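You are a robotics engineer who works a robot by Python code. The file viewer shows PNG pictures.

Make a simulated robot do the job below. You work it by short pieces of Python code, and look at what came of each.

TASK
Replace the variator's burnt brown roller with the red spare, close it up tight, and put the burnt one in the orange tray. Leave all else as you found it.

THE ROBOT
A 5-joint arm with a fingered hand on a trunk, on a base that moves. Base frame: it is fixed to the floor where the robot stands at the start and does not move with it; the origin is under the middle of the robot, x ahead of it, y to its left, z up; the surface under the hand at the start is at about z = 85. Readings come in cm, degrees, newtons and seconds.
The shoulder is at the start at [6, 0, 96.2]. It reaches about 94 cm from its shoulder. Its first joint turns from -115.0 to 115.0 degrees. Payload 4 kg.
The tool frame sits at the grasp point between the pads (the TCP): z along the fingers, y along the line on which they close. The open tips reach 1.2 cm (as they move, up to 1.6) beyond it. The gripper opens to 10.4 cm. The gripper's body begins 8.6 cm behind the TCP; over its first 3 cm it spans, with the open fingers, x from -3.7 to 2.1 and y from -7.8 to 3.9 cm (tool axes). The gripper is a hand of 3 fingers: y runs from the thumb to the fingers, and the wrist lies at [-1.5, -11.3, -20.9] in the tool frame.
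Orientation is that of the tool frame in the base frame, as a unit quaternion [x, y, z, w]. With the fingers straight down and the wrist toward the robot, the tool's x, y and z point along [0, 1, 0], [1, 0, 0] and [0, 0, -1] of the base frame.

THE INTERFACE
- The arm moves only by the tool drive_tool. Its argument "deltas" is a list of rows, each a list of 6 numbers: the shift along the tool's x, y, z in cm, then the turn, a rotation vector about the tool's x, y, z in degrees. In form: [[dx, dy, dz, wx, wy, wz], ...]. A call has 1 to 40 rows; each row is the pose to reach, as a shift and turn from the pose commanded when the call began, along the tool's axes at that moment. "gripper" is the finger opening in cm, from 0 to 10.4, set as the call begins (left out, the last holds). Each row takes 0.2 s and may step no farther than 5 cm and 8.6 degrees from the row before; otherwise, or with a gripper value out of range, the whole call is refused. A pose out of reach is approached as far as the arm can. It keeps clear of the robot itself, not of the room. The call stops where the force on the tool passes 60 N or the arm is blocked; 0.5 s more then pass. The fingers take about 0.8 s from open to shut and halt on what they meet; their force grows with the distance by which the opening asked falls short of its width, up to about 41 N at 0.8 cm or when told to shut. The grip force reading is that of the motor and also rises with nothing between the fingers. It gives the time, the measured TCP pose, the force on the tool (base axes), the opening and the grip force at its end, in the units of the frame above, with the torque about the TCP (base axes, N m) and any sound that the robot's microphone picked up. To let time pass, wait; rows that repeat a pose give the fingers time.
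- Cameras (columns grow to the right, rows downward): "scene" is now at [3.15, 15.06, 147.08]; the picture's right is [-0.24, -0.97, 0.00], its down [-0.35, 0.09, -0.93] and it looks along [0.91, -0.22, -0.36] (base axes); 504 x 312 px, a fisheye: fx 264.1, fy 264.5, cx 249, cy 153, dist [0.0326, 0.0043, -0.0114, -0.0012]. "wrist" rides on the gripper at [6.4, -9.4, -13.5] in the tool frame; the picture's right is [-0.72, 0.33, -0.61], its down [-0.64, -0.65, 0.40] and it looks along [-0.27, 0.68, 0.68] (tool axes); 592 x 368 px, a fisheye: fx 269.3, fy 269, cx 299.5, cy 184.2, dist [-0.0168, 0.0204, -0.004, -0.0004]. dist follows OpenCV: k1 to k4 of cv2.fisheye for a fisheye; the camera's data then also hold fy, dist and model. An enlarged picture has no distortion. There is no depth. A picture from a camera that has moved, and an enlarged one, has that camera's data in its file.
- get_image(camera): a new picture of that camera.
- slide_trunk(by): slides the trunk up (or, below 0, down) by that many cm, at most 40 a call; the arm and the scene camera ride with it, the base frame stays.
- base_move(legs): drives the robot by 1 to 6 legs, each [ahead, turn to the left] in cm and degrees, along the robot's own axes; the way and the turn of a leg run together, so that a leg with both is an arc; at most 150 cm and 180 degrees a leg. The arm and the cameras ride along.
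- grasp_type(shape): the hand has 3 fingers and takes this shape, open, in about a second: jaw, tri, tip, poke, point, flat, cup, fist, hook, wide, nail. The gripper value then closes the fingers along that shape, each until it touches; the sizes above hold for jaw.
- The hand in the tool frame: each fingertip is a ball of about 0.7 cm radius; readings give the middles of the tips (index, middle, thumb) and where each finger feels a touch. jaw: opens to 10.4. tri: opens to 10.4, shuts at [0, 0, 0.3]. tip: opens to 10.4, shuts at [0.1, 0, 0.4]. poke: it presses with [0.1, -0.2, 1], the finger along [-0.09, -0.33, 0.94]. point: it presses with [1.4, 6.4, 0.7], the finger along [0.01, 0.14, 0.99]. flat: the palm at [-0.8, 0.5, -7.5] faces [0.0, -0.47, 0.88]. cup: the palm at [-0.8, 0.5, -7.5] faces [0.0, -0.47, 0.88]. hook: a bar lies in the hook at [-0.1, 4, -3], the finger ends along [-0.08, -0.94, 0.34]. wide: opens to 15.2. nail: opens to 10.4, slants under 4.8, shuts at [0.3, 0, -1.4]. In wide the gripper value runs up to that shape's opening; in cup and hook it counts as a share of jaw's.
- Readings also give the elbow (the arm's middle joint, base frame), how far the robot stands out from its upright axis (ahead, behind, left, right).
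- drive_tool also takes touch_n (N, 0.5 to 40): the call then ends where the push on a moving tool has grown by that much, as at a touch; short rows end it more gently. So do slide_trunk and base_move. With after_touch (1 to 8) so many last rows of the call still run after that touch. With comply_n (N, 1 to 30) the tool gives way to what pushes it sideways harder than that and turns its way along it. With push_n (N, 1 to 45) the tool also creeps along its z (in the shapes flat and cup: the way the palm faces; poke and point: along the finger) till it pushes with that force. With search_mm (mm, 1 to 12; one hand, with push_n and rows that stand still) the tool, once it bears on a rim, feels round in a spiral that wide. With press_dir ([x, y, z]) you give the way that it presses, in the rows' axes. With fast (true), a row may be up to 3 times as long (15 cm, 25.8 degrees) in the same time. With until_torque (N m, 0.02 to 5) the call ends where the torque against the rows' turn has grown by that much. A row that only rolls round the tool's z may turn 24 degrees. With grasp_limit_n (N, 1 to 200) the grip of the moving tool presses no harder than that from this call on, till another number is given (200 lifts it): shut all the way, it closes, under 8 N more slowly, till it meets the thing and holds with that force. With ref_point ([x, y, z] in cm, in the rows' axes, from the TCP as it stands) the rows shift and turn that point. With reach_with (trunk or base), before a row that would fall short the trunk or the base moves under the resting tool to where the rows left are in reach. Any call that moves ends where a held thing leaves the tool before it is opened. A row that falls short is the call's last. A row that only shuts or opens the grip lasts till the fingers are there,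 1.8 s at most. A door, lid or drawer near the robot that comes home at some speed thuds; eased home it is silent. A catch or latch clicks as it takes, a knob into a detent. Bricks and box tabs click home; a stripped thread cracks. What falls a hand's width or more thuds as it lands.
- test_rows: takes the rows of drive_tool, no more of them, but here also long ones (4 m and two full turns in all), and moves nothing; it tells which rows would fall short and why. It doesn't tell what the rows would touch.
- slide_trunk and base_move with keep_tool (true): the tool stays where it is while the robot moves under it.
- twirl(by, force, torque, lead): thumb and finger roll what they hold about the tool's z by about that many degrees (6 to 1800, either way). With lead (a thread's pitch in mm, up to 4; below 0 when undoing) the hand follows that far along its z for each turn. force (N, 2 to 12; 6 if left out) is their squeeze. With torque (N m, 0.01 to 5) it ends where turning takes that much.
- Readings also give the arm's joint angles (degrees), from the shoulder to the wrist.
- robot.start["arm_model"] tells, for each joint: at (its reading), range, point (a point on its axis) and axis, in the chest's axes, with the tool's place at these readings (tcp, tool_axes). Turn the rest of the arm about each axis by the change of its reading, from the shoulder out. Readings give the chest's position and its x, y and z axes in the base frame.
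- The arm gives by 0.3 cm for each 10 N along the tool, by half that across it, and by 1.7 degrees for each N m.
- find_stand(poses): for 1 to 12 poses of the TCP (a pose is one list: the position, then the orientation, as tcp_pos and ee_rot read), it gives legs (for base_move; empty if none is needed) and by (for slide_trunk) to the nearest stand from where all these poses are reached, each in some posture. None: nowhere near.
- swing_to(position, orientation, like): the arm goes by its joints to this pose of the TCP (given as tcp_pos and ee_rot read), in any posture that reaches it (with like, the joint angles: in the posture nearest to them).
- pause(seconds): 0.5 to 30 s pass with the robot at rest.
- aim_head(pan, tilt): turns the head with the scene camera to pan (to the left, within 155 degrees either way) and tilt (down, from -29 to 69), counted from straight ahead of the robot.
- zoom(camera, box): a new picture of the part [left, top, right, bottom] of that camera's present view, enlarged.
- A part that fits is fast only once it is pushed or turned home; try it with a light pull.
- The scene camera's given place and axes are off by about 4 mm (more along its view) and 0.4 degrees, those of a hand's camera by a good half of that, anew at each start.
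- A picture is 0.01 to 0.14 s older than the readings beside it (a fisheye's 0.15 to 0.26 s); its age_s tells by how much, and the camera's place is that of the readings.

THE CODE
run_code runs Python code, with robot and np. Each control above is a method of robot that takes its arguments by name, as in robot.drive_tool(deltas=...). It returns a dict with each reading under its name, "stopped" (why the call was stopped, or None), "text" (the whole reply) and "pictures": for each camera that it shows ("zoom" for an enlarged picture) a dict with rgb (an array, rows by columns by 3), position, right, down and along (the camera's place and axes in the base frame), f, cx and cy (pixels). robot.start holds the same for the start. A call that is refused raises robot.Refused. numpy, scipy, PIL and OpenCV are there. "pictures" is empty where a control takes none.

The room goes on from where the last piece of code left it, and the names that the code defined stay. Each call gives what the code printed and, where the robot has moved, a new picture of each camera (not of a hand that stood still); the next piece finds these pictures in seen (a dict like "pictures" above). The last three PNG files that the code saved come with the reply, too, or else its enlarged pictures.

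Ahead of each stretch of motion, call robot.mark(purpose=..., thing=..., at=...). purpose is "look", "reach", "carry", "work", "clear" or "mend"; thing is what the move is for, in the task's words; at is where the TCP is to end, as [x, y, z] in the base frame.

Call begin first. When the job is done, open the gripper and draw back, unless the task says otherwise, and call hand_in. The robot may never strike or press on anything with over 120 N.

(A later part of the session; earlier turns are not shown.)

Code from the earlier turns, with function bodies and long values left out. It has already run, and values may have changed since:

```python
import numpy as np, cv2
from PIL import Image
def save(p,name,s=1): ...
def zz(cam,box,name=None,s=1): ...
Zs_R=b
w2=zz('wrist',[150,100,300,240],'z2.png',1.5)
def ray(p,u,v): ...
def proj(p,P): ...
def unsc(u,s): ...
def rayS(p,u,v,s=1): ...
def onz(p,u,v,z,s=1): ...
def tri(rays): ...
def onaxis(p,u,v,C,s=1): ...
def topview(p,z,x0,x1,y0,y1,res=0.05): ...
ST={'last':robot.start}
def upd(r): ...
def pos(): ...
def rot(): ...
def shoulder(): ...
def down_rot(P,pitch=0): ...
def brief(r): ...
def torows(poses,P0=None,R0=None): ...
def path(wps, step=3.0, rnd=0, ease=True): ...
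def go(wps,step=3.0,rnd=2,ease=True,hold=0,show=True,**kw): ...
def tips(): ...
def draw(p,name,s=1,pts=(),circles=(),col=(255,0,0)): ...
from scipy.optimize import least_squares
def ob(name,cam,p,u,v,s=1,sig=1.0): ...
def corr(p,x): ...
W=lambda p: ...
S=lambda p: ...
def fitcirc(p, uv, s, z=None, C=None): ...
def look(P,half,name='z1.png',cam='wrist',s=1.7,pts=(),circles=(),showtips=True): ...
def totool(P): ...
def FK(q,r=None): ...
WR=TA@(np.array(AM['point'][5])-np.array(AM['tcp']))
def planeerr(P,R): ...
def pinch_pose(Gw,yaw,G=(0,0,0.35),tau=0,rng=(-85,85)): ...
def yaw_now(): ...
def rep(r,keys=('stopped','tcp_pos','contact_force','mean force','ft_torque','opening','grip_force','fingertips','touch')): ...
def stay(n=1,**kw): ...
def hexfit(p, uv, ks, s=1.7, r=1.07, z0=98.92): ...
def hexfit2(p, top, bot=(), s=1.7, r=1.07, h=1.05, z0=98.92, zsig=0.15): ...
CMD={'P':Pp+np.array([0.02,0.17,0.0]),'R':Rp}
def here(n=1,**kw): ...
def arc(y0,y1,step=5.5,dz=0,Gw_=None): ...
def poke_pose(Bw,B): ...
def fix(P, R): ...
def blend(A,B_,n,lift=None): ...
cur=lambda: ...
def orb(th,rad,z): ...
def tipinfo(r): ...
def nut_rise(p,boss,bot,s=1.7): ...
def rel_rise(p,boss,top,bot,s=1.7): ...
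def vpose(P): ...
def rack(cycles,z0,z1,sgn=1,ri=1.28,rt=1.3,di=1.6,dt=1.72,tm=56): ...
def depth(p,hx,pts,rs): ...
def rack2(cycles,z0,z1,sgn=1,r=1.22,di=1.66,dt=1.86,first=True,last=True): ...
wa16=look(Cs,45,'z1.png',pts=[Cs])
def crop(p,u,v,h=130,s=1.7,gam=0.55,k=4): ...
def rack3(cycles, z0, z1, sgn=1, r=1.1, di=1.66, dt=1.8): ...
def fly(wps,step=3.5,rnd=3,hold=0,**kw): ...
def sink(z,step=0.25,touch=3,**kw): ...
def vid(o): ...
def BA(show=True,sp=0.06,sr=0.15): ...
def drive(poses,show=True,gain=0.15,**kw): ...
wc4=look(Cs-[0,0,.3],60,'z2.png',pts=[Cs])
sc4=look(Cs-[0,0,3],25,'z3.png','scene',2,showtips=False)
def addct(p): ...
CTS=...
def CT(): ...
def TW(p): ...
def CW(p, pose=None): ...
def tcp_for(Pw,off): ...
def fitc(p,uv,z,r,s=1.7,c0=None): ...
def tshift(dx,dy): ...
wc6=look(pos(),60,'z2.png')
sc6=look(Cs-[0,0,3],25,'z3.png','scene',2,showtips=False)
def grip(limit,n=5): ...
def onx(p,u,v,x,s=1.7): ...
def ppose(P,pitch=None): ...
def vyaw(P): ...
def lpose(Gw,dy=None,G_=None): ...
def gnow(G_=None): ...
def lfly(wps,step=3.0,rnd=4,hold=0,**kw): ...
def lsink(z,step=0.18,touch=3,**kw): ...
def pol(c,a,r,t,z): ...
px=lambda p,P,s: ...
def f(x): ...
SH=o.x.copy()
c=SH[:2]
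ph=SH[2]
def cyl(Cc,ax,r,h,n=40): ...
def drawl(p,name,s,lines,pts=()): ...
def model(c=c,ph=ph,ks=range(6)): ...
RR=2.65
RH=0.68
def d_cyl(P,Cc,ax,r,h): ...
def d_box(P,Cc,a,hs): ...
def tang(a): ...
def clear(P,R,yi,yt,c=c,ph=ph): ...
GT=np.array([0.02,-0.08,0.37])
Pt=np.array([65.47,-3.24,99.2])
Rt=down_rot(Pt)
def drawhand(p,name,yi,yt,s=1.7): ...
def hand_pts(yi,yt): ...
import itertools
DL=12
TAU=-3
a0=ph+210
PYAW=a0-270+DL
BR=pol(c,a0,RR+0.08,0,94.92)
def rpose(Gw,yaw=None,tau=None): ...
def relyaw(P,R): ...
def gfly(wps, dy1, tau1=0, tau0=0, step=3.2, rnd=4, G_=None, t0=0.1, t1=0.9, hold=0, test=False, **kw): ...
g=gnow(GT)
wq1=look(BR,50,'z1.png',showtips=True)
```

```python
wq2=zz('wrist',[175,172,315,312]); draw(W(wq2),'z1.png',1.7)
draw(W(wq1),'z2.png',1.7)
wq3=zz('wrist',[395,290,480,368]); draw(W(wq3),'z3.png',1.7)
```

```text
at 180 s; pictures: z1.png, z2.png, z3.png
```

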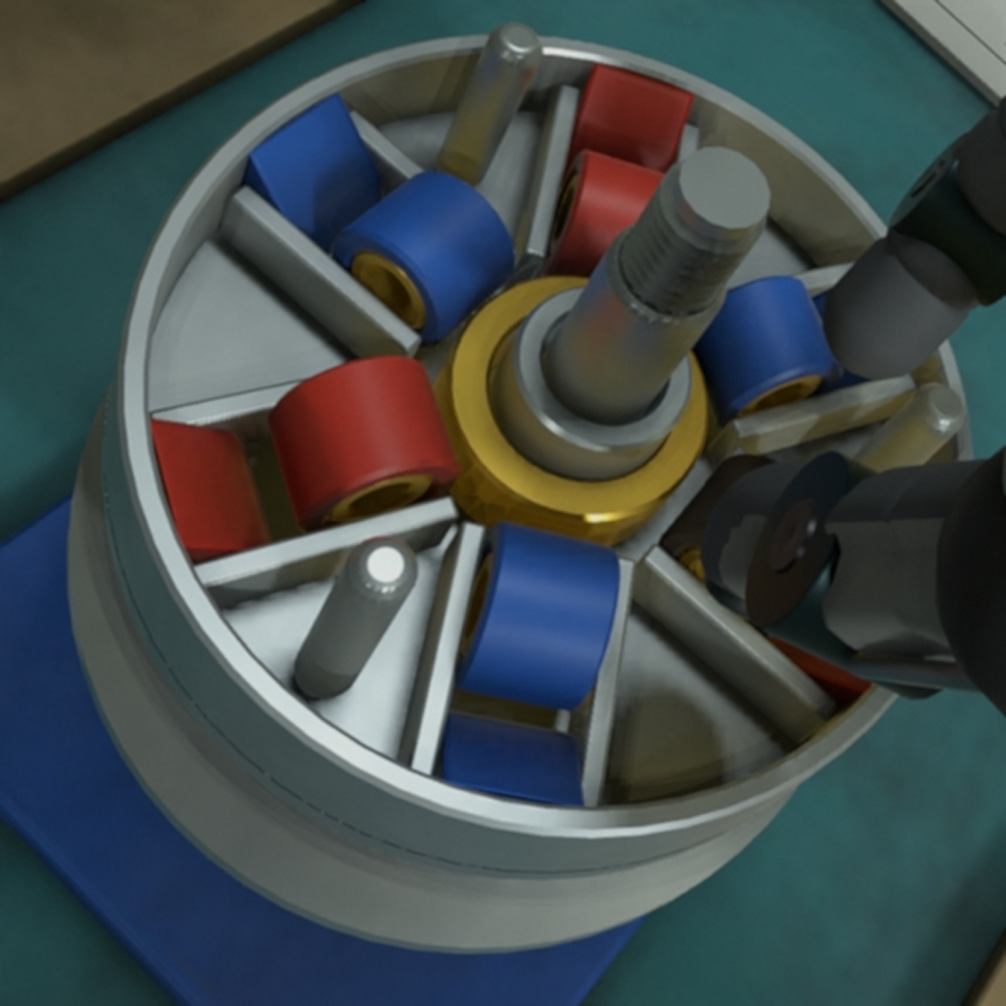

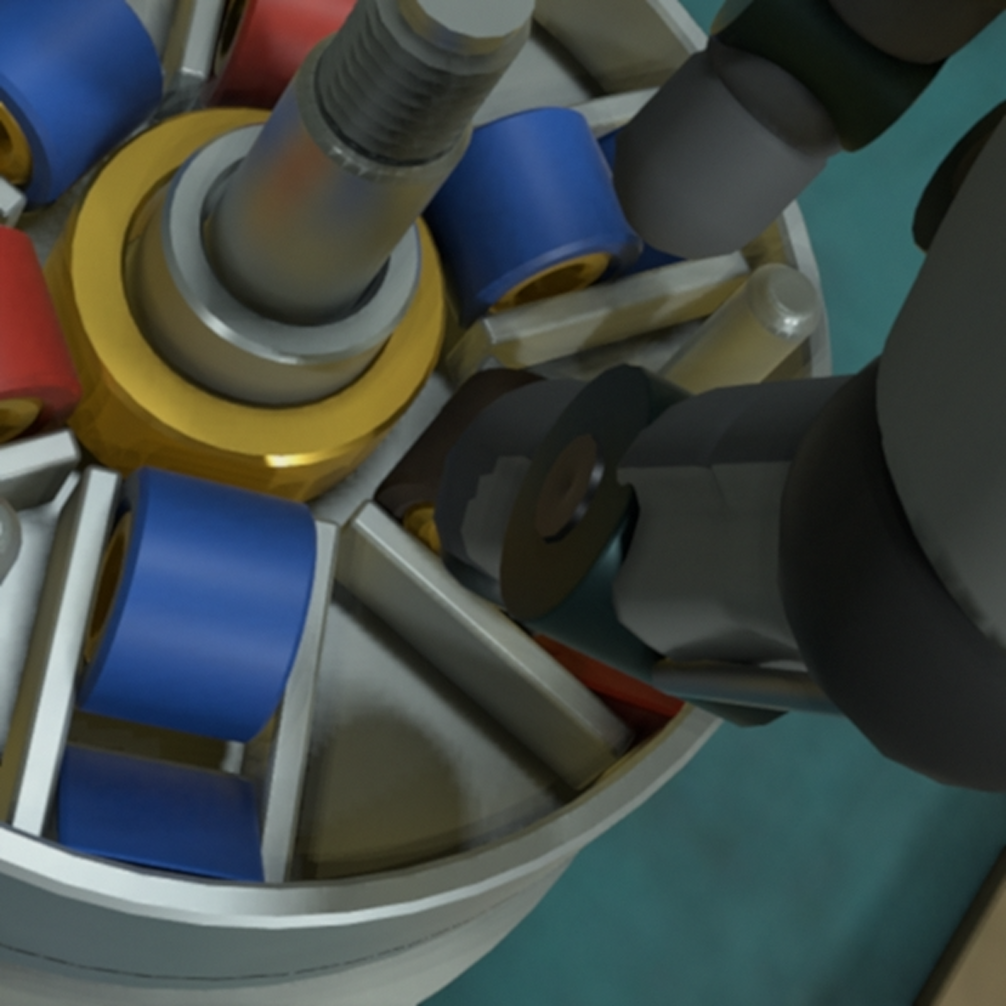

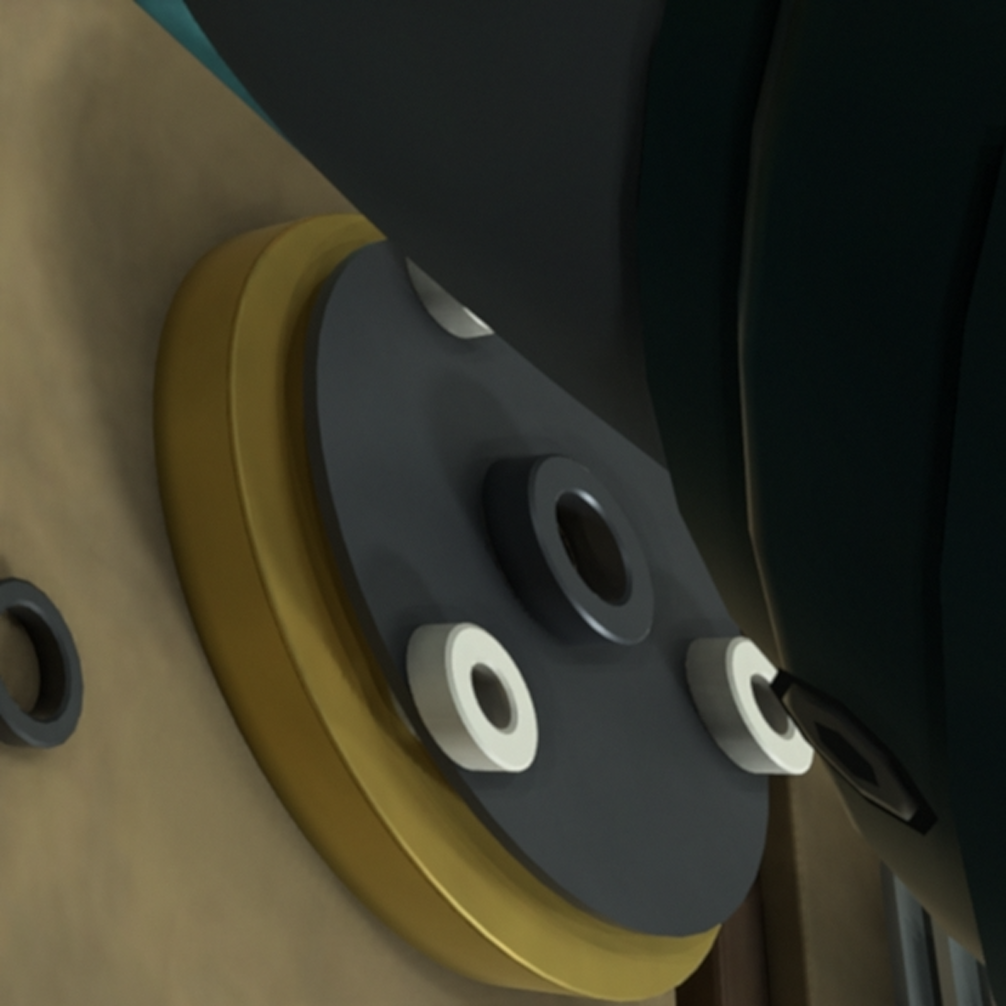

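```python
def fit_sheave(p,pins,shaft,ribs,s=1.7,x0=None,fixdims=False):
    def f(x):
        c=x[:2];ph=x[2];res=[]
        for k,uv in pins: res+=list(px(p,pol(c,ph+120*k,x[3],0,x[4]),s)-uv)
        if shaft: res+=list(px(p,np.r_[c,x[7]],s)-shaft)
        for da,sg,uvs in ribs:
            for u,v in uvs:
                Q=onz(p,u,v,x[5],s)[:2]-c; aa=np.radians(ph+210+da); res.append((-Q[0]*np.sin(aa)+Q[1]*np.cos(aa)-sg*x[6])*80)
        res+=[(x[7]-99.17)*30,(x[3]-3.97)*60]
        return np.array(res)
    o=least_squares(f,x0 if x0 is not None else [65.5,-3.2,23,3.97,96.4,94.2,0.9,99.17]); print(o.x,o.fun.round(1)); return o.x
ribs=[(-60,-1,[(471,525),(422,770)]),(-60,1,[(627,562),(590,805)]),(0,-1,[(656,551),(832,712)]),(60,-1,[(738,424),(910,383)]),(-120,1,[(452,508),(200,576)]),(-120,-1,[(300,386),(155,415)]),(180,1,[(413,345),(241,192)]),(120,1,[(538,252),(569,88)])]
pins=[(0,(517,39)),(1,(385,565)),(2,(943,407))]
xw=fit_sheave(W(wq2),pins,(724,187),ribs); xc=fit_sheave(CW(wq2),pins,(724,187),ribs)
SH[5]=2.66; SH[6]=94.3; SH[7]=xc[5]; SH[8]=xc[6]
drawl(CW(wq2),'z1.png',1.7,model(xc[:2],xc[2]),pts=CMD['P']+CMD['R'].apply(ST['last']['fingertips']))
```

```text
[65.62 -3.23 22.49  4.01 96.38 94.38  0.93 99.23] [ 2.   1.7  0.   0.9 -0.1 -2.  -3.9 -1.7 -2.5  1.9 -1.3 -1.1  3.6 -1.2
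  4.3 -2.   1.5  0.7 -0.2 -2.3  2.5  1.3 -3.7  1.8  1.7  2.4]
[65.79 -3.33 22.56  4.   96.37 94.37  0.92 99.22] [ 2.   1.5  0.   1.1 -0.  -2.  -3.8 -1.7 -2.5  2.  -1.2 -1.   3.6 -1.1
  4.2 -2.1  1.5  0.7 -0.1 -2.3  2.5  1.3 -3.7  1.7  1.4  1.9]
at 180 s; pictures: z1.png
```

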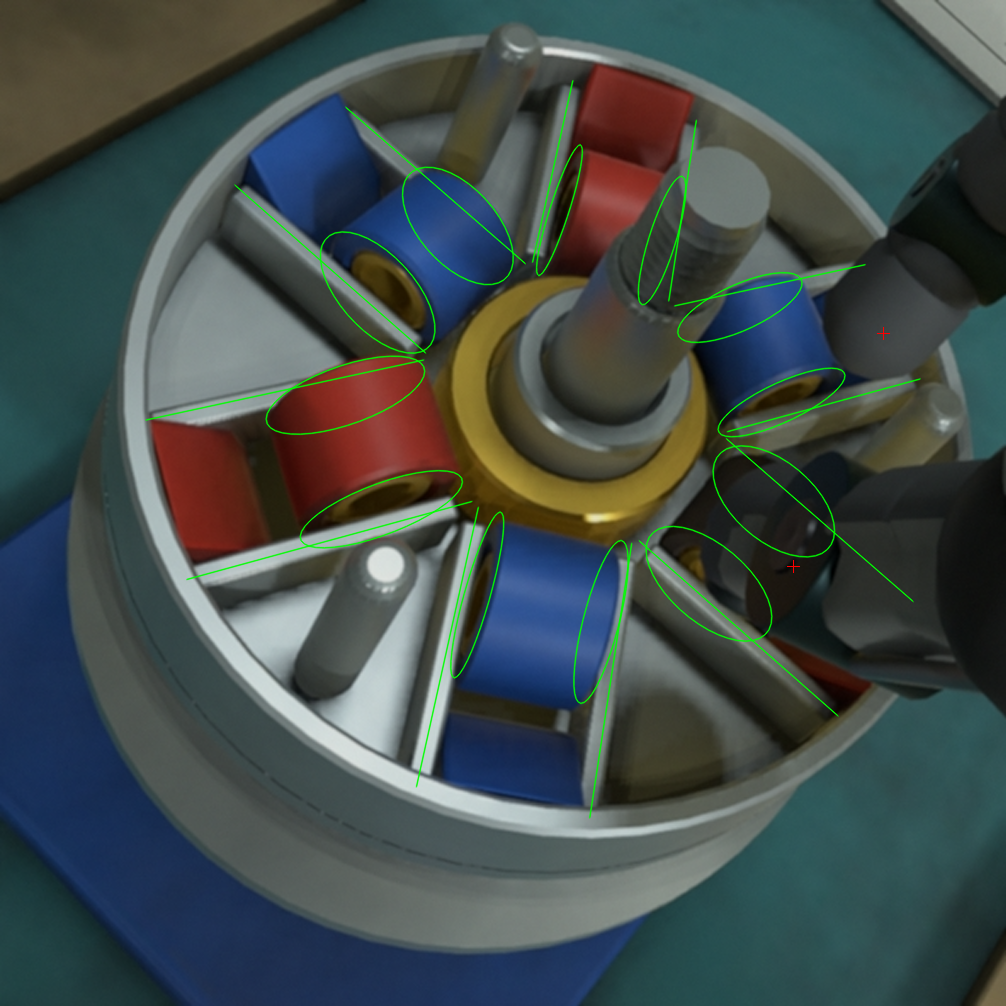

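```python
addct(wq2); print(CTS[-1][0]); CTP=np.mean([c_[0] for c_ in CTS[1:]],0); print(CTP)
xc=fit_sheave(CW(wq2),pins,(724,187),ribs)
c=xc[:2].copy(); ph=xc[2]; RZ=94.33; RR=2.66; RIBZ=94.37
import inspect
def clear(P,R,yi,yt,c,ph):
    a0=ph+210; out={}; Z=np.array([0,0,1.])
    rc=lambda Q,a:d_cyl(Q,pol(c,a,RR,0,RZ),tang(a),0.8,RH-0.1)-0.1
    obs={'pin':lambda Q:d_cyl(Q,pol(c,a0+30,3.98,0,94.9),Z,0.12,1.28)-0.2,'nbF':lambda Q:rc(Q,a0+60),'nbN':lambda Q:rc(Q,a0-60),
         'shaft':lambda Q:d_cyl(Q,np.r_[c,96.6],Z,0.7,2.6),'sleeve':lambda Q:d_cyl(Q,np.r_[c,94],Z,1.1,1.02),
         'ribF':lambda Q:d_box(Q,pol(c,a0,3.3,0.92,93.37),a0,np.array([1.6,0.12,1.0])),'ribN':lambda Q:d_box(Q,pol(c,a0,3.3,-0.92,93.37),a0,np.array([1.6,0.12,1.0])),
         'brown':lambda Q:rc(Q,a0)}
    for n,L in hand_pts(yi,yt).items():
        Q=P+R.apply(np.array([l[0] for l in L])); rr=np.array([l[1] for l in L])
        for k,fn in obs.items():
            d=(fn(Q)-rr).min()
            if d<0.2: out[n+'-'+k]=round(float(d),2)
    return out
a0=ph+210
for dl,dr,tau in [(8,0,0),(10,0.0,0),(12,0,0),(12,0.08,0),(12,0.0,-3),(10,-0.08,-2)]:
    P,R,s=pinch_pose(pol(c,a0,RR+dr,0,95.02),a0-270+dl,GT,tau=tau)
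    print(dl,dr,tau,round(s),clear(P,R,1.48,1.62,c,ph),'\n     ',clear(P,R,1.2,1.35,c,ph))
```

```text
[  6.42  -9.62 -13.57]
[  6.34  -9.59 -13.49]
[65.59 -3.31 22.54  4.   96.37 94.37  0.92 99.21] [ 2.   1.5 -0.1  1.1  0.1 -1.9 -3.8 -1.9 -2.5  2.  -1.3 -1.   3.6 -1.2
  4.3 -2.   1.5  0.7 -0.2 -2.3  2.5  1.2 -3.7  1.7  1.2  1.6]
8 0 0 17 {'idx-pin': -0.07, 'idx-nbF': -0.11, 'idx-ribF': 0.09, 'idx-brown': 0.19, 'thumb-ribN': 0.11, 'thumb-brown': 0.09} 
      {'idx-pin': -0.19, 'idx-nbF': 0.03, 'idx-ribF': -0.05, 'idx-brown': -0.09, 'thumb-ribN': -0.01, 'thumb-brown': -0.18}
10 0.0 0 15 {'idx-pin': 0.01, 'idx-nbF': -0.17, 'idx-ribF': 0.09, 'idx-brown': 0.18, 'thumb-ribN': 0.1, 'thumb-brown': 0.08} 
      {'idx-pin': -0.1, 'idx-nbF': -0.02, 'idx-ribF': -0.05, 'idx-brown': -0.1, 'thumb-ribN': -0.01, 'thumb-brown': -0.19}
12 0 0 14 {'idx-pin': 0.09, 'idx-nbF': -0.23, 'idx-ribF': 0.08, 'idx-brown': 0.17, 'thumb-ribN': 0.1, 'thumb-brown': 0.07} 
      {'idx-pin': 0.0, 'idx-nbF': -0.07, 'idx-ribF': -0.06, 'idx-brown': -0.11, 'thumb-ribN': -0.01, 'thumb-brown': -0.2}
12 0.08 0 14 {'idx-pin': 0.01, 'idx-nbF': -0.17, 'idx-ribF': 0.08, 'idx-brown': 0.17, 'thumb-ribN': 0.1, 'thumb-brown': 0.07} 
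      {'idx-pin': -0.07, 'idx-nbF': -0.0, 'idx-ribF': -0.06, 'idx-brown': -0.11, 'thumb-ribN': -0.01, 'thumb-brown': -0.19}
12 0.0 -3 15 {'idx-pin': 0.08, 'idx-nbF': -0.18, 'idx-ribF': 0.15, 'idx-brown': 0.17, 'thumb-ribN': 0.03, 'thumb-brown': 0.07} 
      {'idx-pin': -0.04, 'idx-nbF': -0.02, 'idx-ribF': 0.01, 'idx-brown': -0.11, 'thumb-ribN': -0.07, 'thumb-brown': -0.19}
10 -0.08 -2 16 {'idx-pin': 0.08, 'idx-nbF': -0.2, 'idx-ribF': 0.13, 'idx-brown': 0.18, 'thumb-ribN': 0.06, 'thumb-brown': 0.08} 
      {'idx-pin': -0.05, 'idx-nbF': -0.05, 'idx-ribF': -0.01, 'idx-brown': -0.1, 'thumb-ribN': -0.05, 'thumb-brown': -0.18}
at 180 s; pictures: none, as the robot has not moved
```

```python
DL=10.5; TAU=-1; PYAW=a0-270+DL
BR=pol(c,a0,RR,-0.03,95.0); print(BR,PYAW)
r=drive([rpose([BR[0],BR[1],z]) for z in (97.2,96.7,96.2,95.8,95.5,95.3,95.15,95.0,94.9,94.9)],touch_n=3); print(gnow(GT))
wq4=look(BR,45,'z1.png'); sq4=look(BR+[0,0,1],18,'z2.png','scene',2)
```

```text
[63.95 -5.41 95.  ] -26.955450337872264
   cmd [63.96 -5.55 95.52]
t 182.6 yaw -27.0 {'stopped': "stopped in row 10: the force on the tool changed by as much as was asked; the commanded pose now lies on the row's line, as far along as the tool got", 'tcp_pos': [63.87, -5.51, 95.52], 'contact_force': [0.1, 0.9, 1.6], 'ft_torque': [-0.03, -0.01, 0.01], 'opening': 1.49, 'grip_force': 0.1, 'fingertips': [[0.07, 1.5, 0.48], [-0.98, -0.39, -4.75], [-0.01, -1.61, 0.37]], 'touch': [[0.11, 2.04, 0.69], None, None]} []
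[63.95 -5.41 95.17]
at 183 s; pictures: scene, wrist, z1.png, z2.png
```

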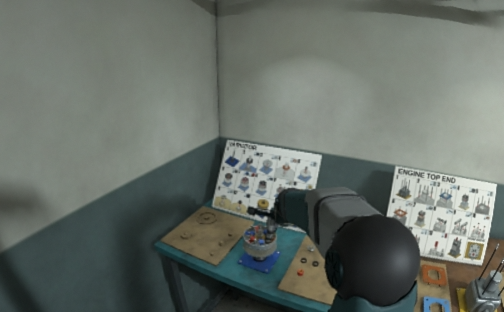

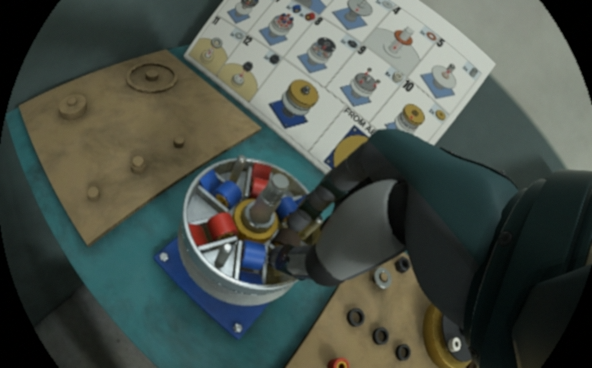

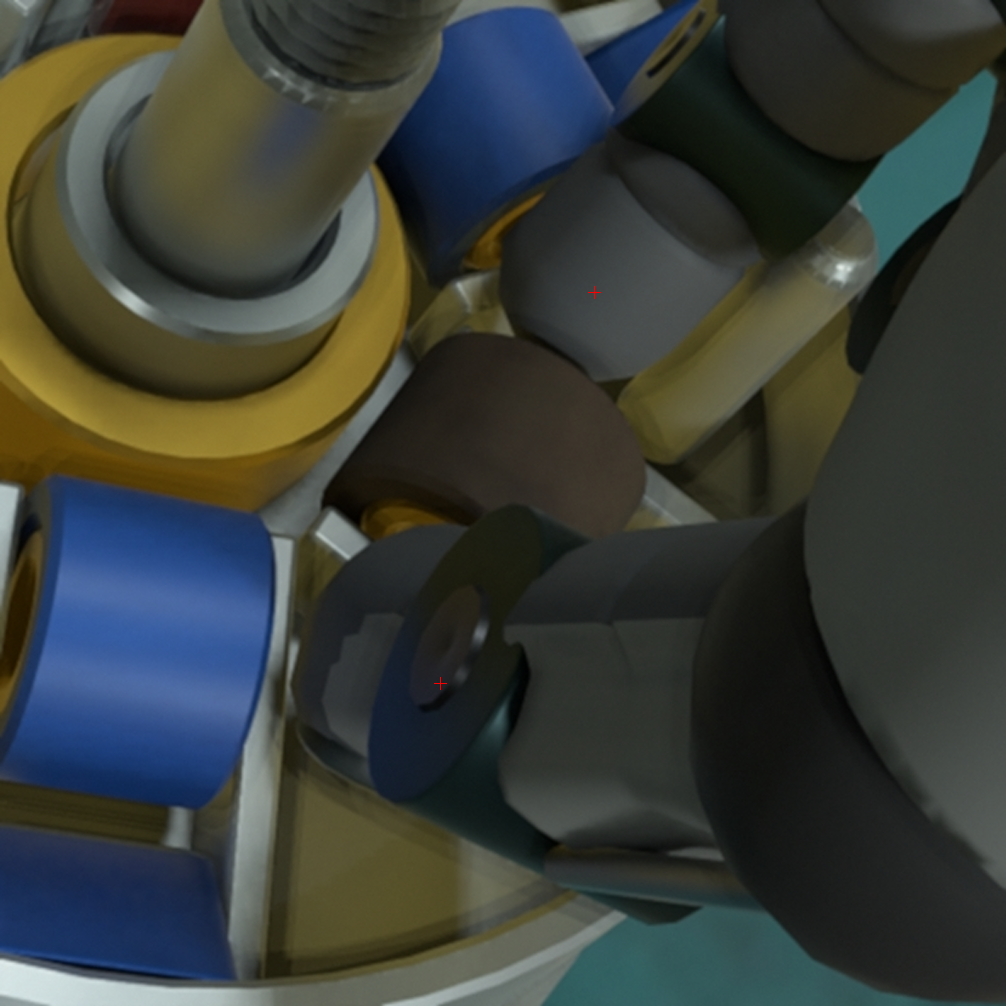

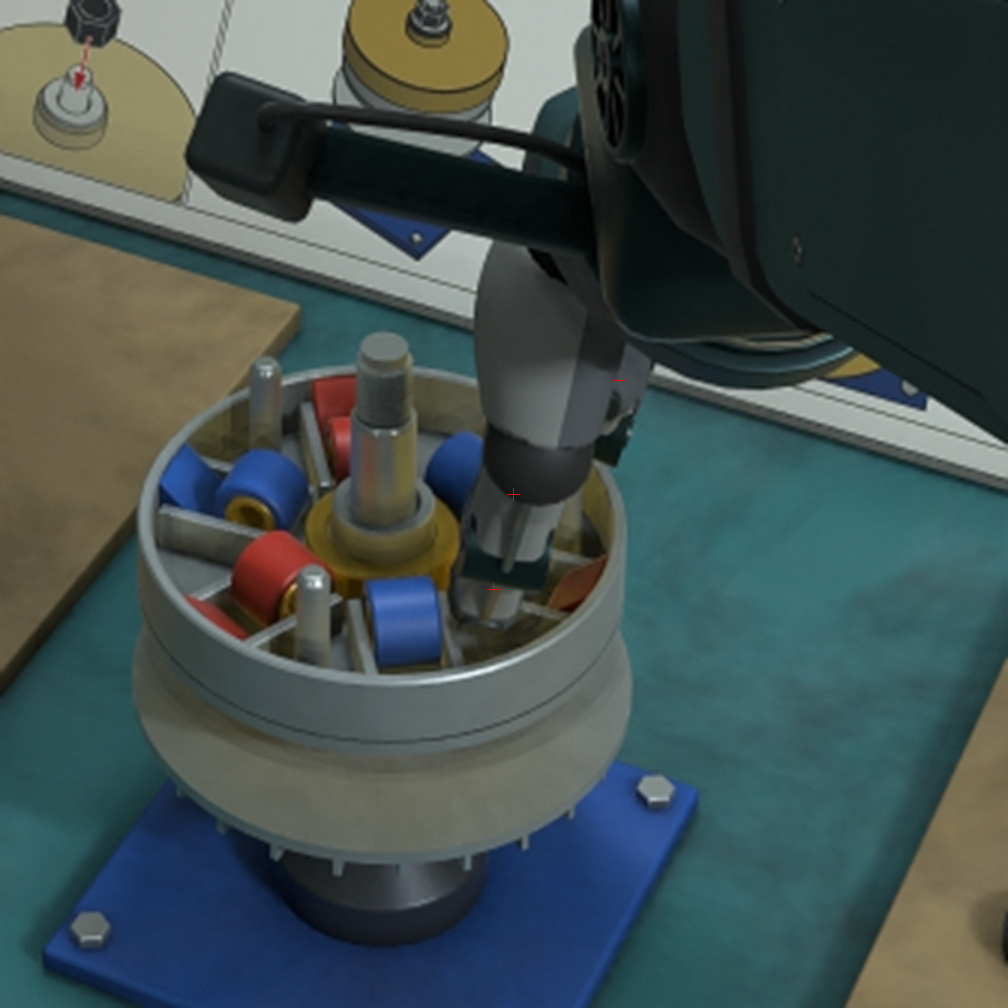

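```python
r=drive([rpose([BR[0],BR[1],z]) for z in (95.12,95.05,94.98,94.95,94.95,94.95,94.95,94.95)],gripper=0,grasp_limit_n=5,gain=0)
if r['grip_force']<3.5: r=here(4)
BR_GRIP=dict(g=gnow(GT),r=ST['last'],pose=cur())
wq5=look(BR,45,'z1.png')
```

```text
err [-0.06 -0.    0.17] [-0.28  0.07 -0.04]
t 185.2 yaw -27.0 {'tcp_pos': [63.9, -5.55, 95.47], 'contact_force': [0.3, -0.1, 4.7], 'mean force': [-0.07, -0.31, 4.91], 'ft_torque': [-0.04, -0.07, 0.0], 'opening': 0.73, 'grip_force': 5.1, 'fingertips': [[0.02, 1.11, 0.43], [-0.79, -0.35, -5.63], [-0.02, -1.29, 0.23]], 'touch': [[0.08, 0.94, 0.71], None, [-0.11, -0.7, 0.28]]} []
at 185 s; pictures: scene, wrist, z1.png
```

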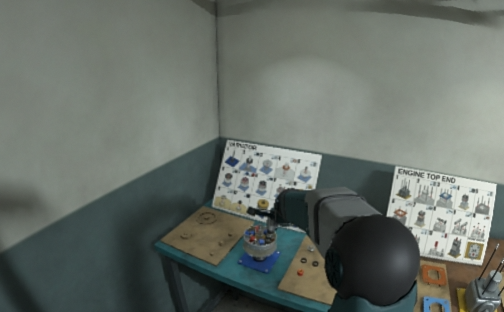

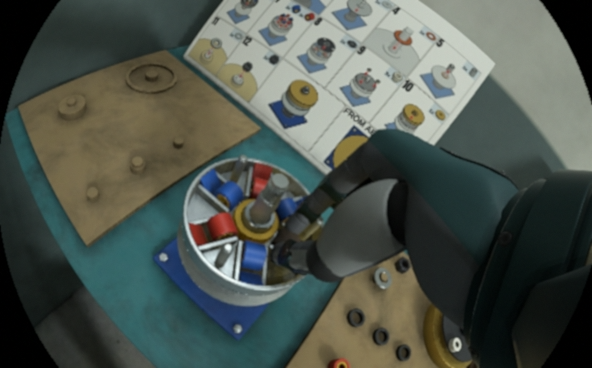

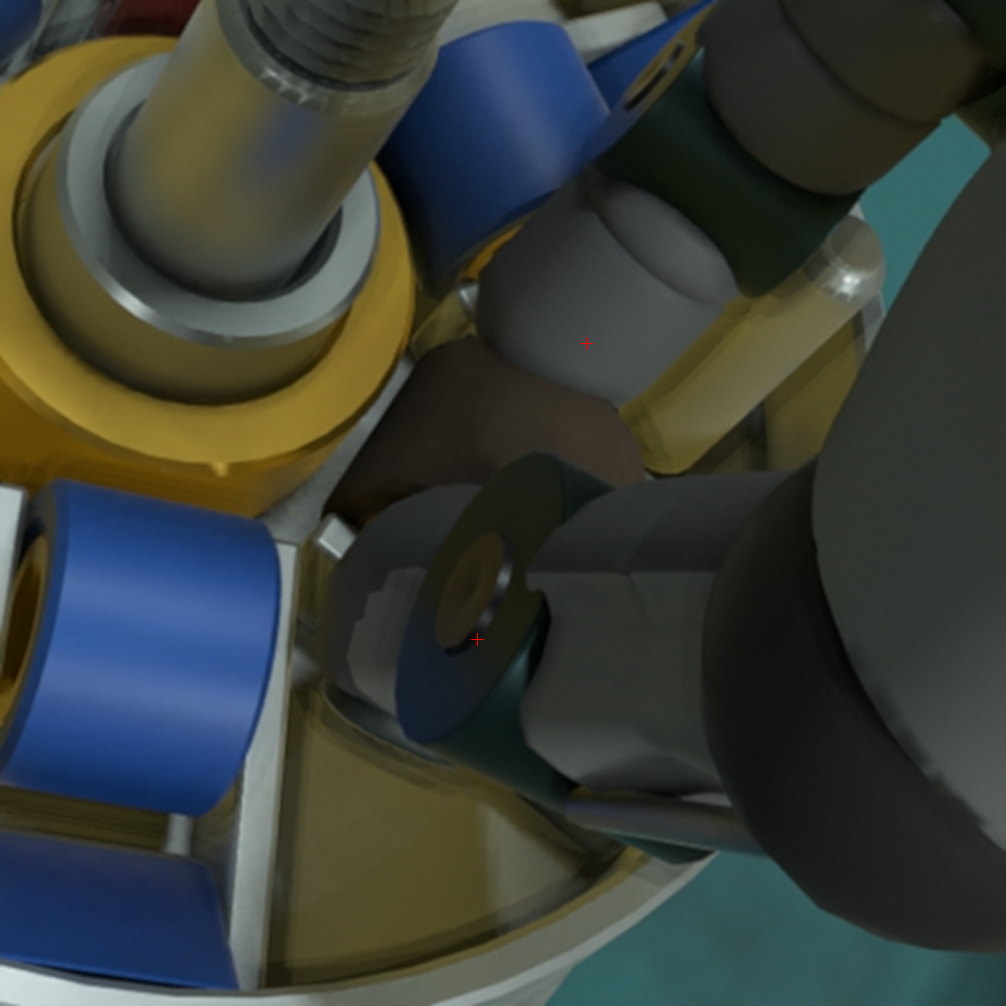

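```python
robot.mark(purpose='carry',thing='burnt brown roller',at=[72,-37.8,87.3])
r=drive([rpose([BR[0],BR[1],z]) for z in (95.1,95.3,95.5,95.8,96.2,96.7,97.2,97.6,97.8,97.8)],touch_n=12)
wq6=look(gnow(GT),45,'z1.png'); sq6=look(BR+[0,0,1],18,'z2.png','scene',2)
```

```text
err [-0.04  0.12  0.17] [ 0.03 -0.02  0.07]
t 187.9 yaw -27.0 {'tcp_pos': [63.92, -5.43, 98.32], 'contact_force': [0.4, -0.2, 0.8], 'ft_torque': [-0.03, 0.02, -0.01], 'opening': 1.02, 'grip_force': 3.5, 'fingertips': [[0.02, 1.11, 0.43], [-0.93, -0.33, -5.44], [-0.02, -1.29, 0.23]], 'touch': [[0.1, 0.77, 0.34], None, [0.0, -0.76, 0.31]]} []
at 188 s; pictures: scene, wrist, z1.png, z2.png
```

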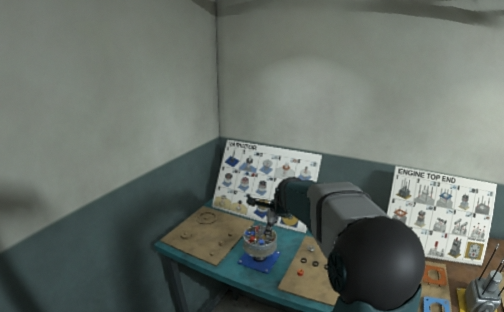

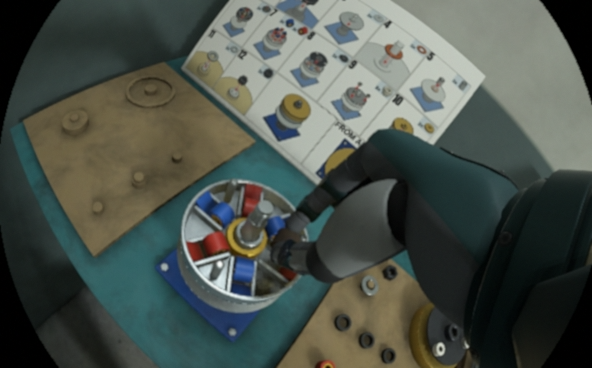

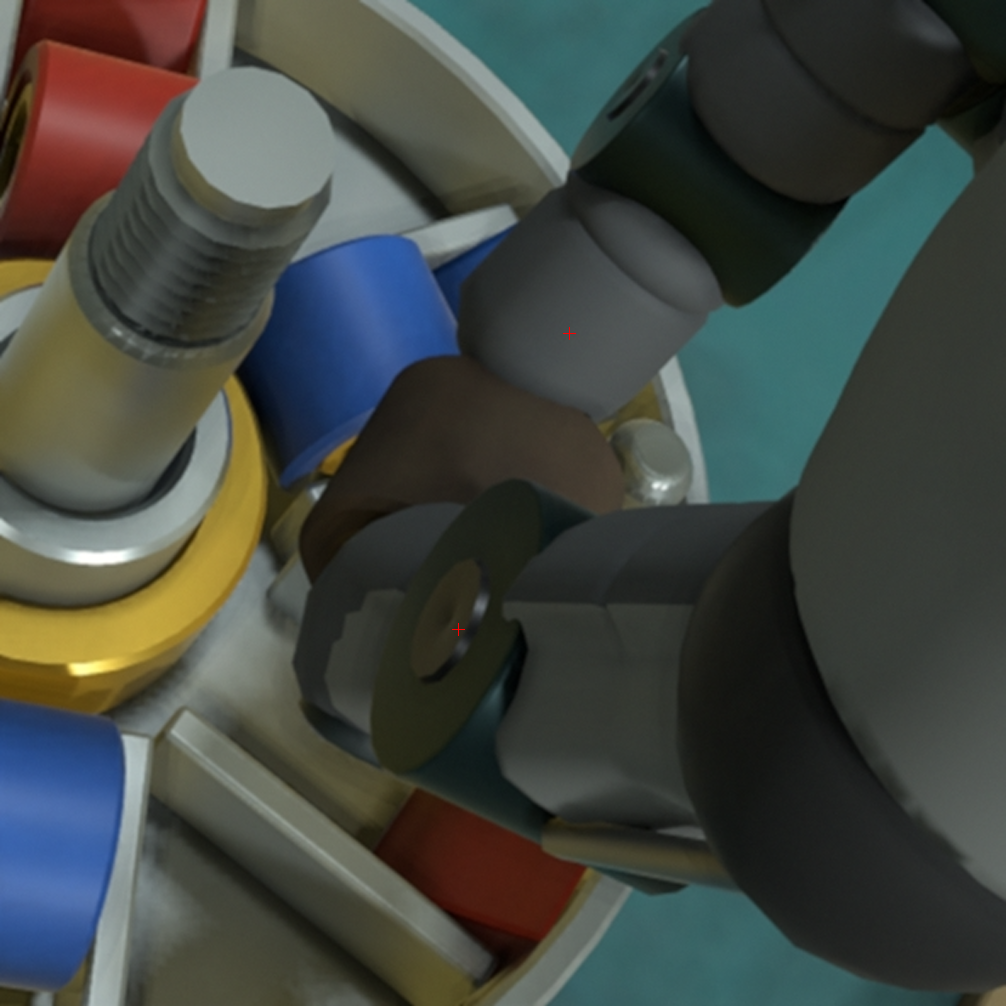

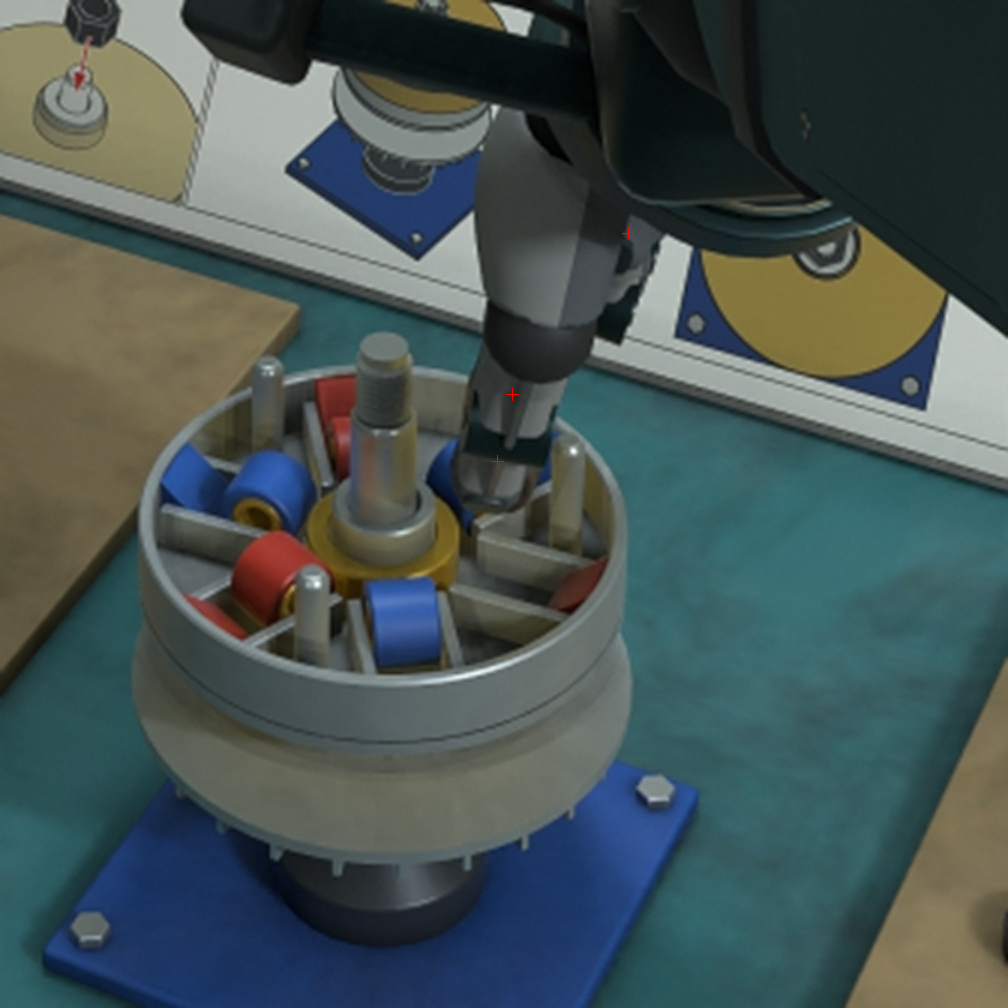

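```python
P,e=tri([rayS(W(w2),603,708,1.5),rayS(S(Zs_R),672,104,2)]); print(P,e)
P2,e=tri([rayS(W(w2),228,318,1.5),rayS(S(Zs_R),391,17,2)]); print(P2,e)
zt=(P[2]+P2[2])/2
Tc=np.array([onz(W(w2),u,v,zt,1.5) for u,v in [(232,305),(482,170),(790,505),(603,708)]]); print(Tc,Tc.mean(0))
TR=Tc.mean(0)[:2]
robot.mark(purpose='carry',thing='burnt brown roller',at=[float(TR[0]),float(TR[1]),87.2])
g=gnow(GT); dy=PYAW-vyaw(g)
r=gfly([g+[0.3,-2,1.8],[67.5,-22,98],[*TR,94],[*TR,87.6]],dy,TAU,rnd=5,step=3.0)
g=gnow(GT); yw=vyaw(g)+dy
r=drive([rpose([*TR,z],yw) for z in np.arange(87.4,86.0,-0.17)],touch_n=2); print(gnow(GT))
wt=look(gnow(GT),90,'z1.png')
```

```text
[ 64.38 -38.14  88.16] [0.13, 0.13]
[ 72.85 -29.6   87.87] [0.07, 0.07]
[[ 73.05 -29.67  88.02]
 [ 79.23 -35.59  88.02]
 [ 70.93 -44.59  88.02]
 [ 64.39 -38.36  88.02]] [ 71.9  -37.05  88.02]
   err [-0.11 -0.11  0.24] [-0.06  0.01  0.19]
t 192.4 yaw -50.9 {'tcp_pos': [71.74, -37.29, 88.19], 'contact_force': [-0.8, -0.3, -0.2], 'ft_torque': [0.02, 0.02, 0.0], 'opening': 1.04, 'grip_force': 2.9, 'fingertips': [[0.02, 1.11, 0.43], [-0.93, -0.33, -5.44], [-0.02, -1.29, 0.23]], 'touch': [[0.18, 0.79, 0.32], None, [-0.01, -0.63, 0.31]]} []
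   cmd [ 71.85 -37.18  87.38]
t 194.0 yaw -50.6 {'stopped': "stopped in row 6: the force on the tool changed by as much as was asked; the commanded pose now lies on the row's line, as far along as the tool got", 'tcp_pos': [71.83, -37.19, 87.38], 'contact_force': [-0.6, 0.1, 0.5], 'ft_torque': [-0.02, 0.01, 0.01], 'opening': 1.07, 'grip_force': 3.2, 'fingertips': [[0.02, 1.11, 0.43], [-0.93, -0.33, -5.44], [0.06, -1.18, 0.32]], 'touch': [[0.06, 0.83, 0.37], None, [-0.02, -0.72, 0.29]]} []
[ 71.9  -37.05  87.03]
at 194 s; pictures: scene, wrist, z1.png
```

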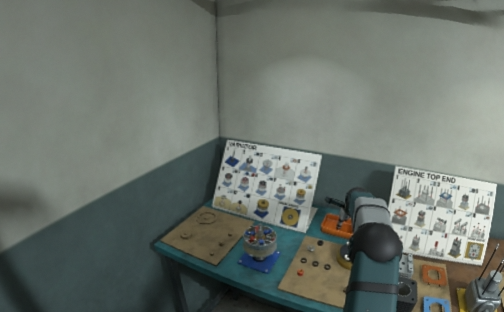

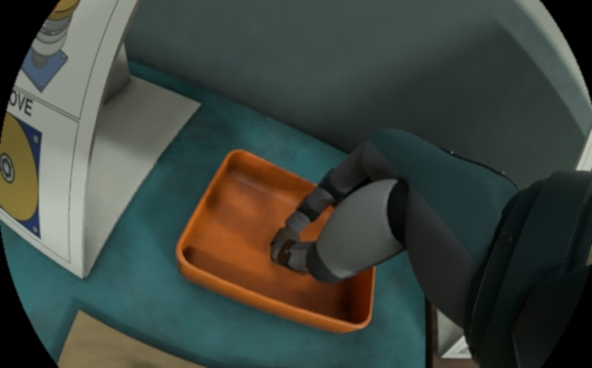

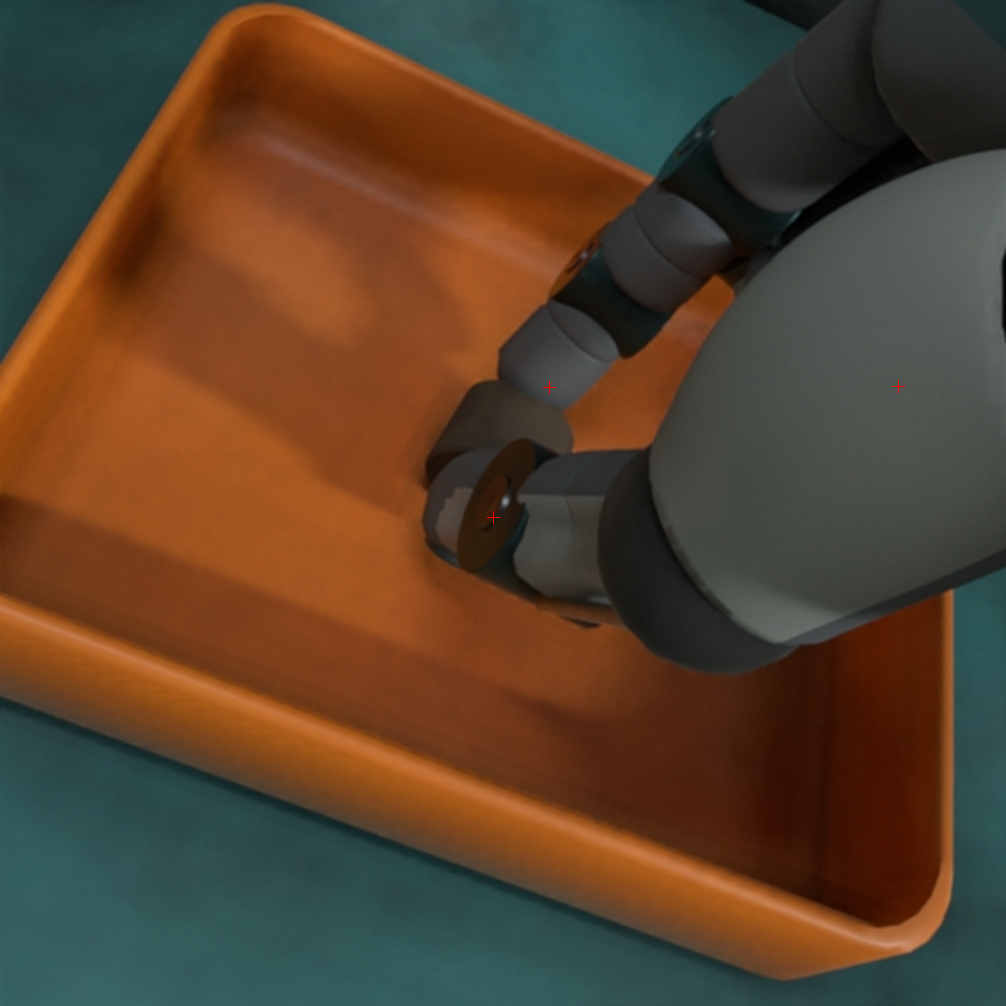

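```python
robot.mark(purpose='clear',thing='burnt brown roller',at=[71.9,-37.1,93])
r=here(2,gripper=2.4,grasp_limit_n=200)
wt2=look(gnow(GT),60,'z2.png',showtips=False)
RED=np.array([54.41,-13.17]); MAT=85.72
for dy in (-45,-46,45,46,47):
    P,R,s=pinch_pose([*RED,86.75],vyaw([*RED,86])+dy,GT); print(dy,round(s,1),P+R.apply(WR),P+R.apply(CTP))
g=gnow(GT)
wps=[g+[0,0,7],[58,-18,93.5],[*RED,92],[*RED,88.9]]
out=gfly(wps,-45,0,rnd=4,t0=0.25,t1=0.9,hold=2,test=True)
ps=out[-3:]+[pinch_pose([*RED,86.75],vyaw([*RED,86])+dy,GT)[:2] for dy in (-45,-20,0,20,40,46)]
print(robot.test_rows(deltas=torows(ps,CMD['P'],CMD['R']))['text'])
```

```text
err [-0.01 -0.01 -0.03] [-0.06  0.1  -0.04]
t 195.4 yaw -50.6 {'tcp_pos': [71.84, -37.19, 87.35], 'contact_force': [0.1, 0.4, 0.5], 'mean force': [-0.08, 0.0, 0.61], 'ft_torque': [0.0, -0.01, 0.02], 'opening': 2.57, 'grip_force': 0.0, 'fingertips': [[-0.05, 1.9, 0.42], [-0.82, -0.44, -4.72], [-0.03, -2.17, 0.29]]} []
-45 42.9 [ 35.32 -10.61 101.29] [ 45.68  -7.05 101.2 ]
-46 44.8 [ 34.95 -10.49 100.77] [ 45.36  -7.12 101.04]
45 -40.5 [ 38.51  -7.34 103.94] [39.51 -5.49 93.2 ]
46 -42.1 [ 38.18  -7.2  103.58] [39.29 -5.6  92.81]
47 -43.7 [ 37.83  -7.06 103.19] [39.08 -5.72 92.4 ]
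20 3.8406227285955103 every row is in reach
fingertips at the last pose, as now bent (base frame): [[55.3, -14.9, 88.8], [50.5, -14.7, 92.1], [53.4, -11.4, 88.9]]
would fall short: row 1 (row 1: the arm can't take that pose from this posture; short by 19.5 cm and 21.0 degrees; another posture of the arm reaches the last pose; with reach_with the robot looks for a place from which the rows are in reach)
fingertips at the last pose, as now bent (base frame): [[56.1, -12.2, 86.7], [52.6, -10.8, 91.1], [52.6, -14.1, 86.8]]
at 195 s; pictures: scene, wrist, z2.png
```

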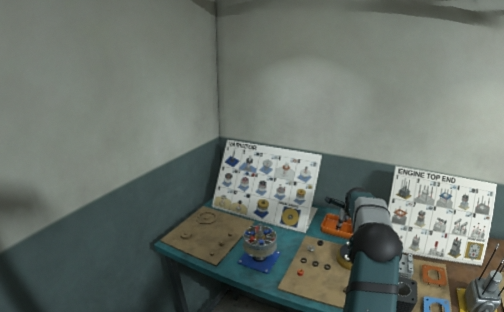

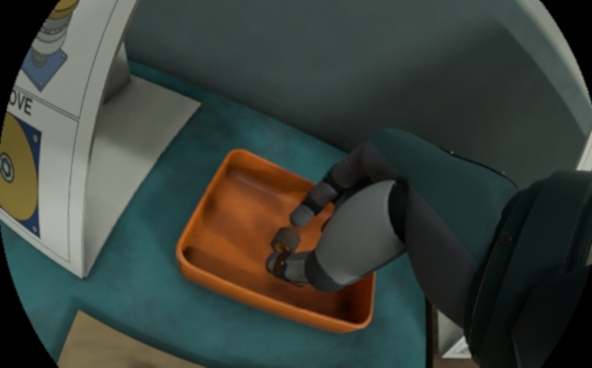

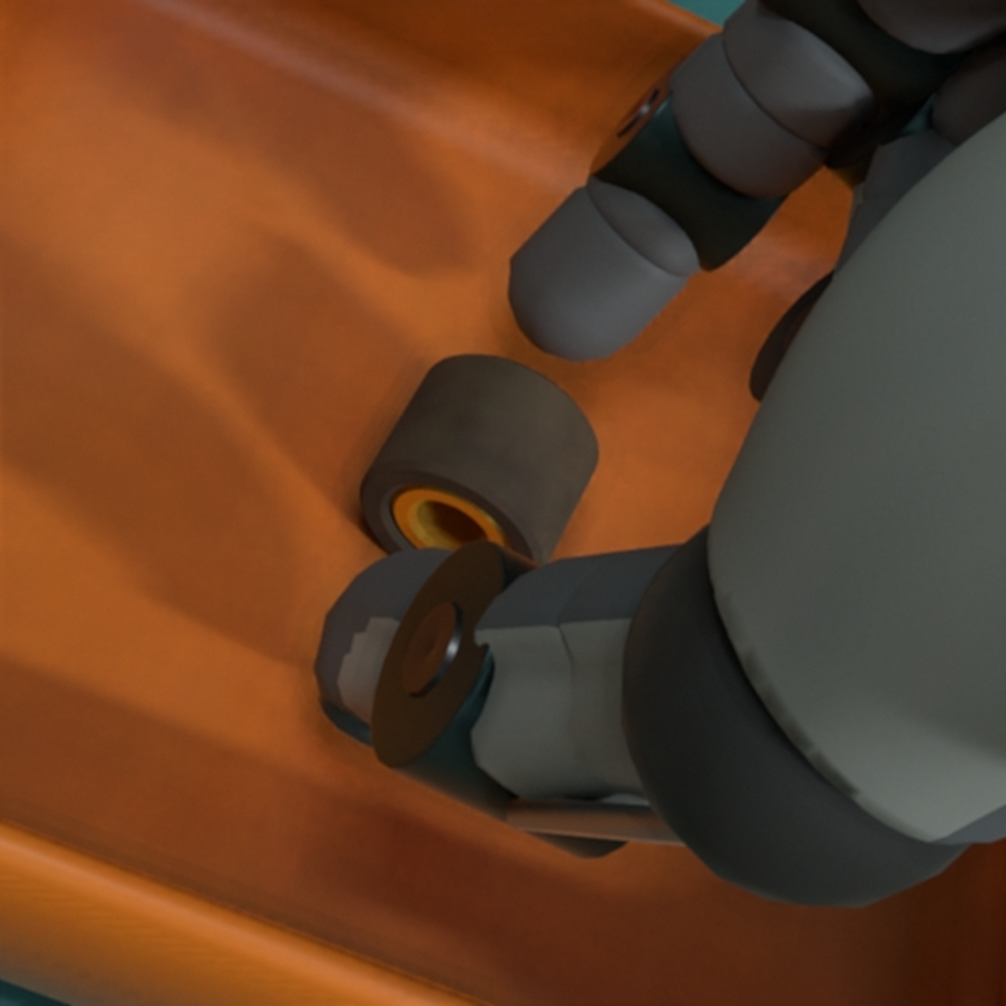

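```python
def IK(P,R,q0=None):
    q0=np.array(q0 if q0 is not None else ST['last']['joint angles'],float); idx=[0,1,3,5,6]
    def f(x):
        q=np.zeros(7);q[idx]=x; Pf,Rf=FK(q); return np.r_[Pf-P,20*(R.inv()*Rf).as_rotvec()]
    o=least_squares(f,q0[idx]); return o.x.round(1),round(float(np.abs(o.fun).max()),2)
for dy in (-45,-20,0,20,46):
    print(dy,IK(*pinch_pose([*RED,86.75],vyaw([*RED,86])+dy,GT)[:2],q0=[17,20,0,120,0,10,0]))
robot.mark(purpose='reach',thing='red spare roller',at=[54.3,-13.3,87.0])
r=gfly(wps,-45,0,rnd=4,t0=0.25,t1=0.9,hold=2,gripper=3.2)
wr3=look([*RED,87],50,'z1.png',circles=[([*RED,87.05],0.89)])
sr3=look([*RED,87],22,'z2.png','scene',2,circles=[([*RED,87.05],0.89)])
```

```text
-45 (array([ 19.7,   8.9, 138.5, -21.6,  57.1]), 0.0)
-20 (array([ 18.5,   9.4, 124.8,   6.4,  23.3]), 0.0)
0 (array([ 16.9,  10.6, 121.1,  11.3,  -0. ]), 0.0)
20 (array([ 15. ,  10.1, 122.4,   8.2, -23. ]), 0.0)
46 (array([ 12.5,   7.8, 134.4, -15.8, -56.3]), 0.0)
   err [-0.04  0.25 -0.1 ] [-0.1  -0.27 -0.22]
t 199.5 yaw -61.7 {'tcp_pos': [54.17, -13.12, 89.06], 'contact_force': [0.4, 0.5, -0.1], 'mean force': [0.01, 0.18, -0.07], 'ft_torque': [-0.02, -0.03, -0.02], 'opening': 3.22, 'grip_force': 0.1, 'fingertips': [[-0.05, 2.26, 0.43], [-0.84, -0.4, -4.74], [-0.04, -2.36, 0.35]]} []
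at 200 s; pictures: scene, wrist, z1.png, z2.png
```

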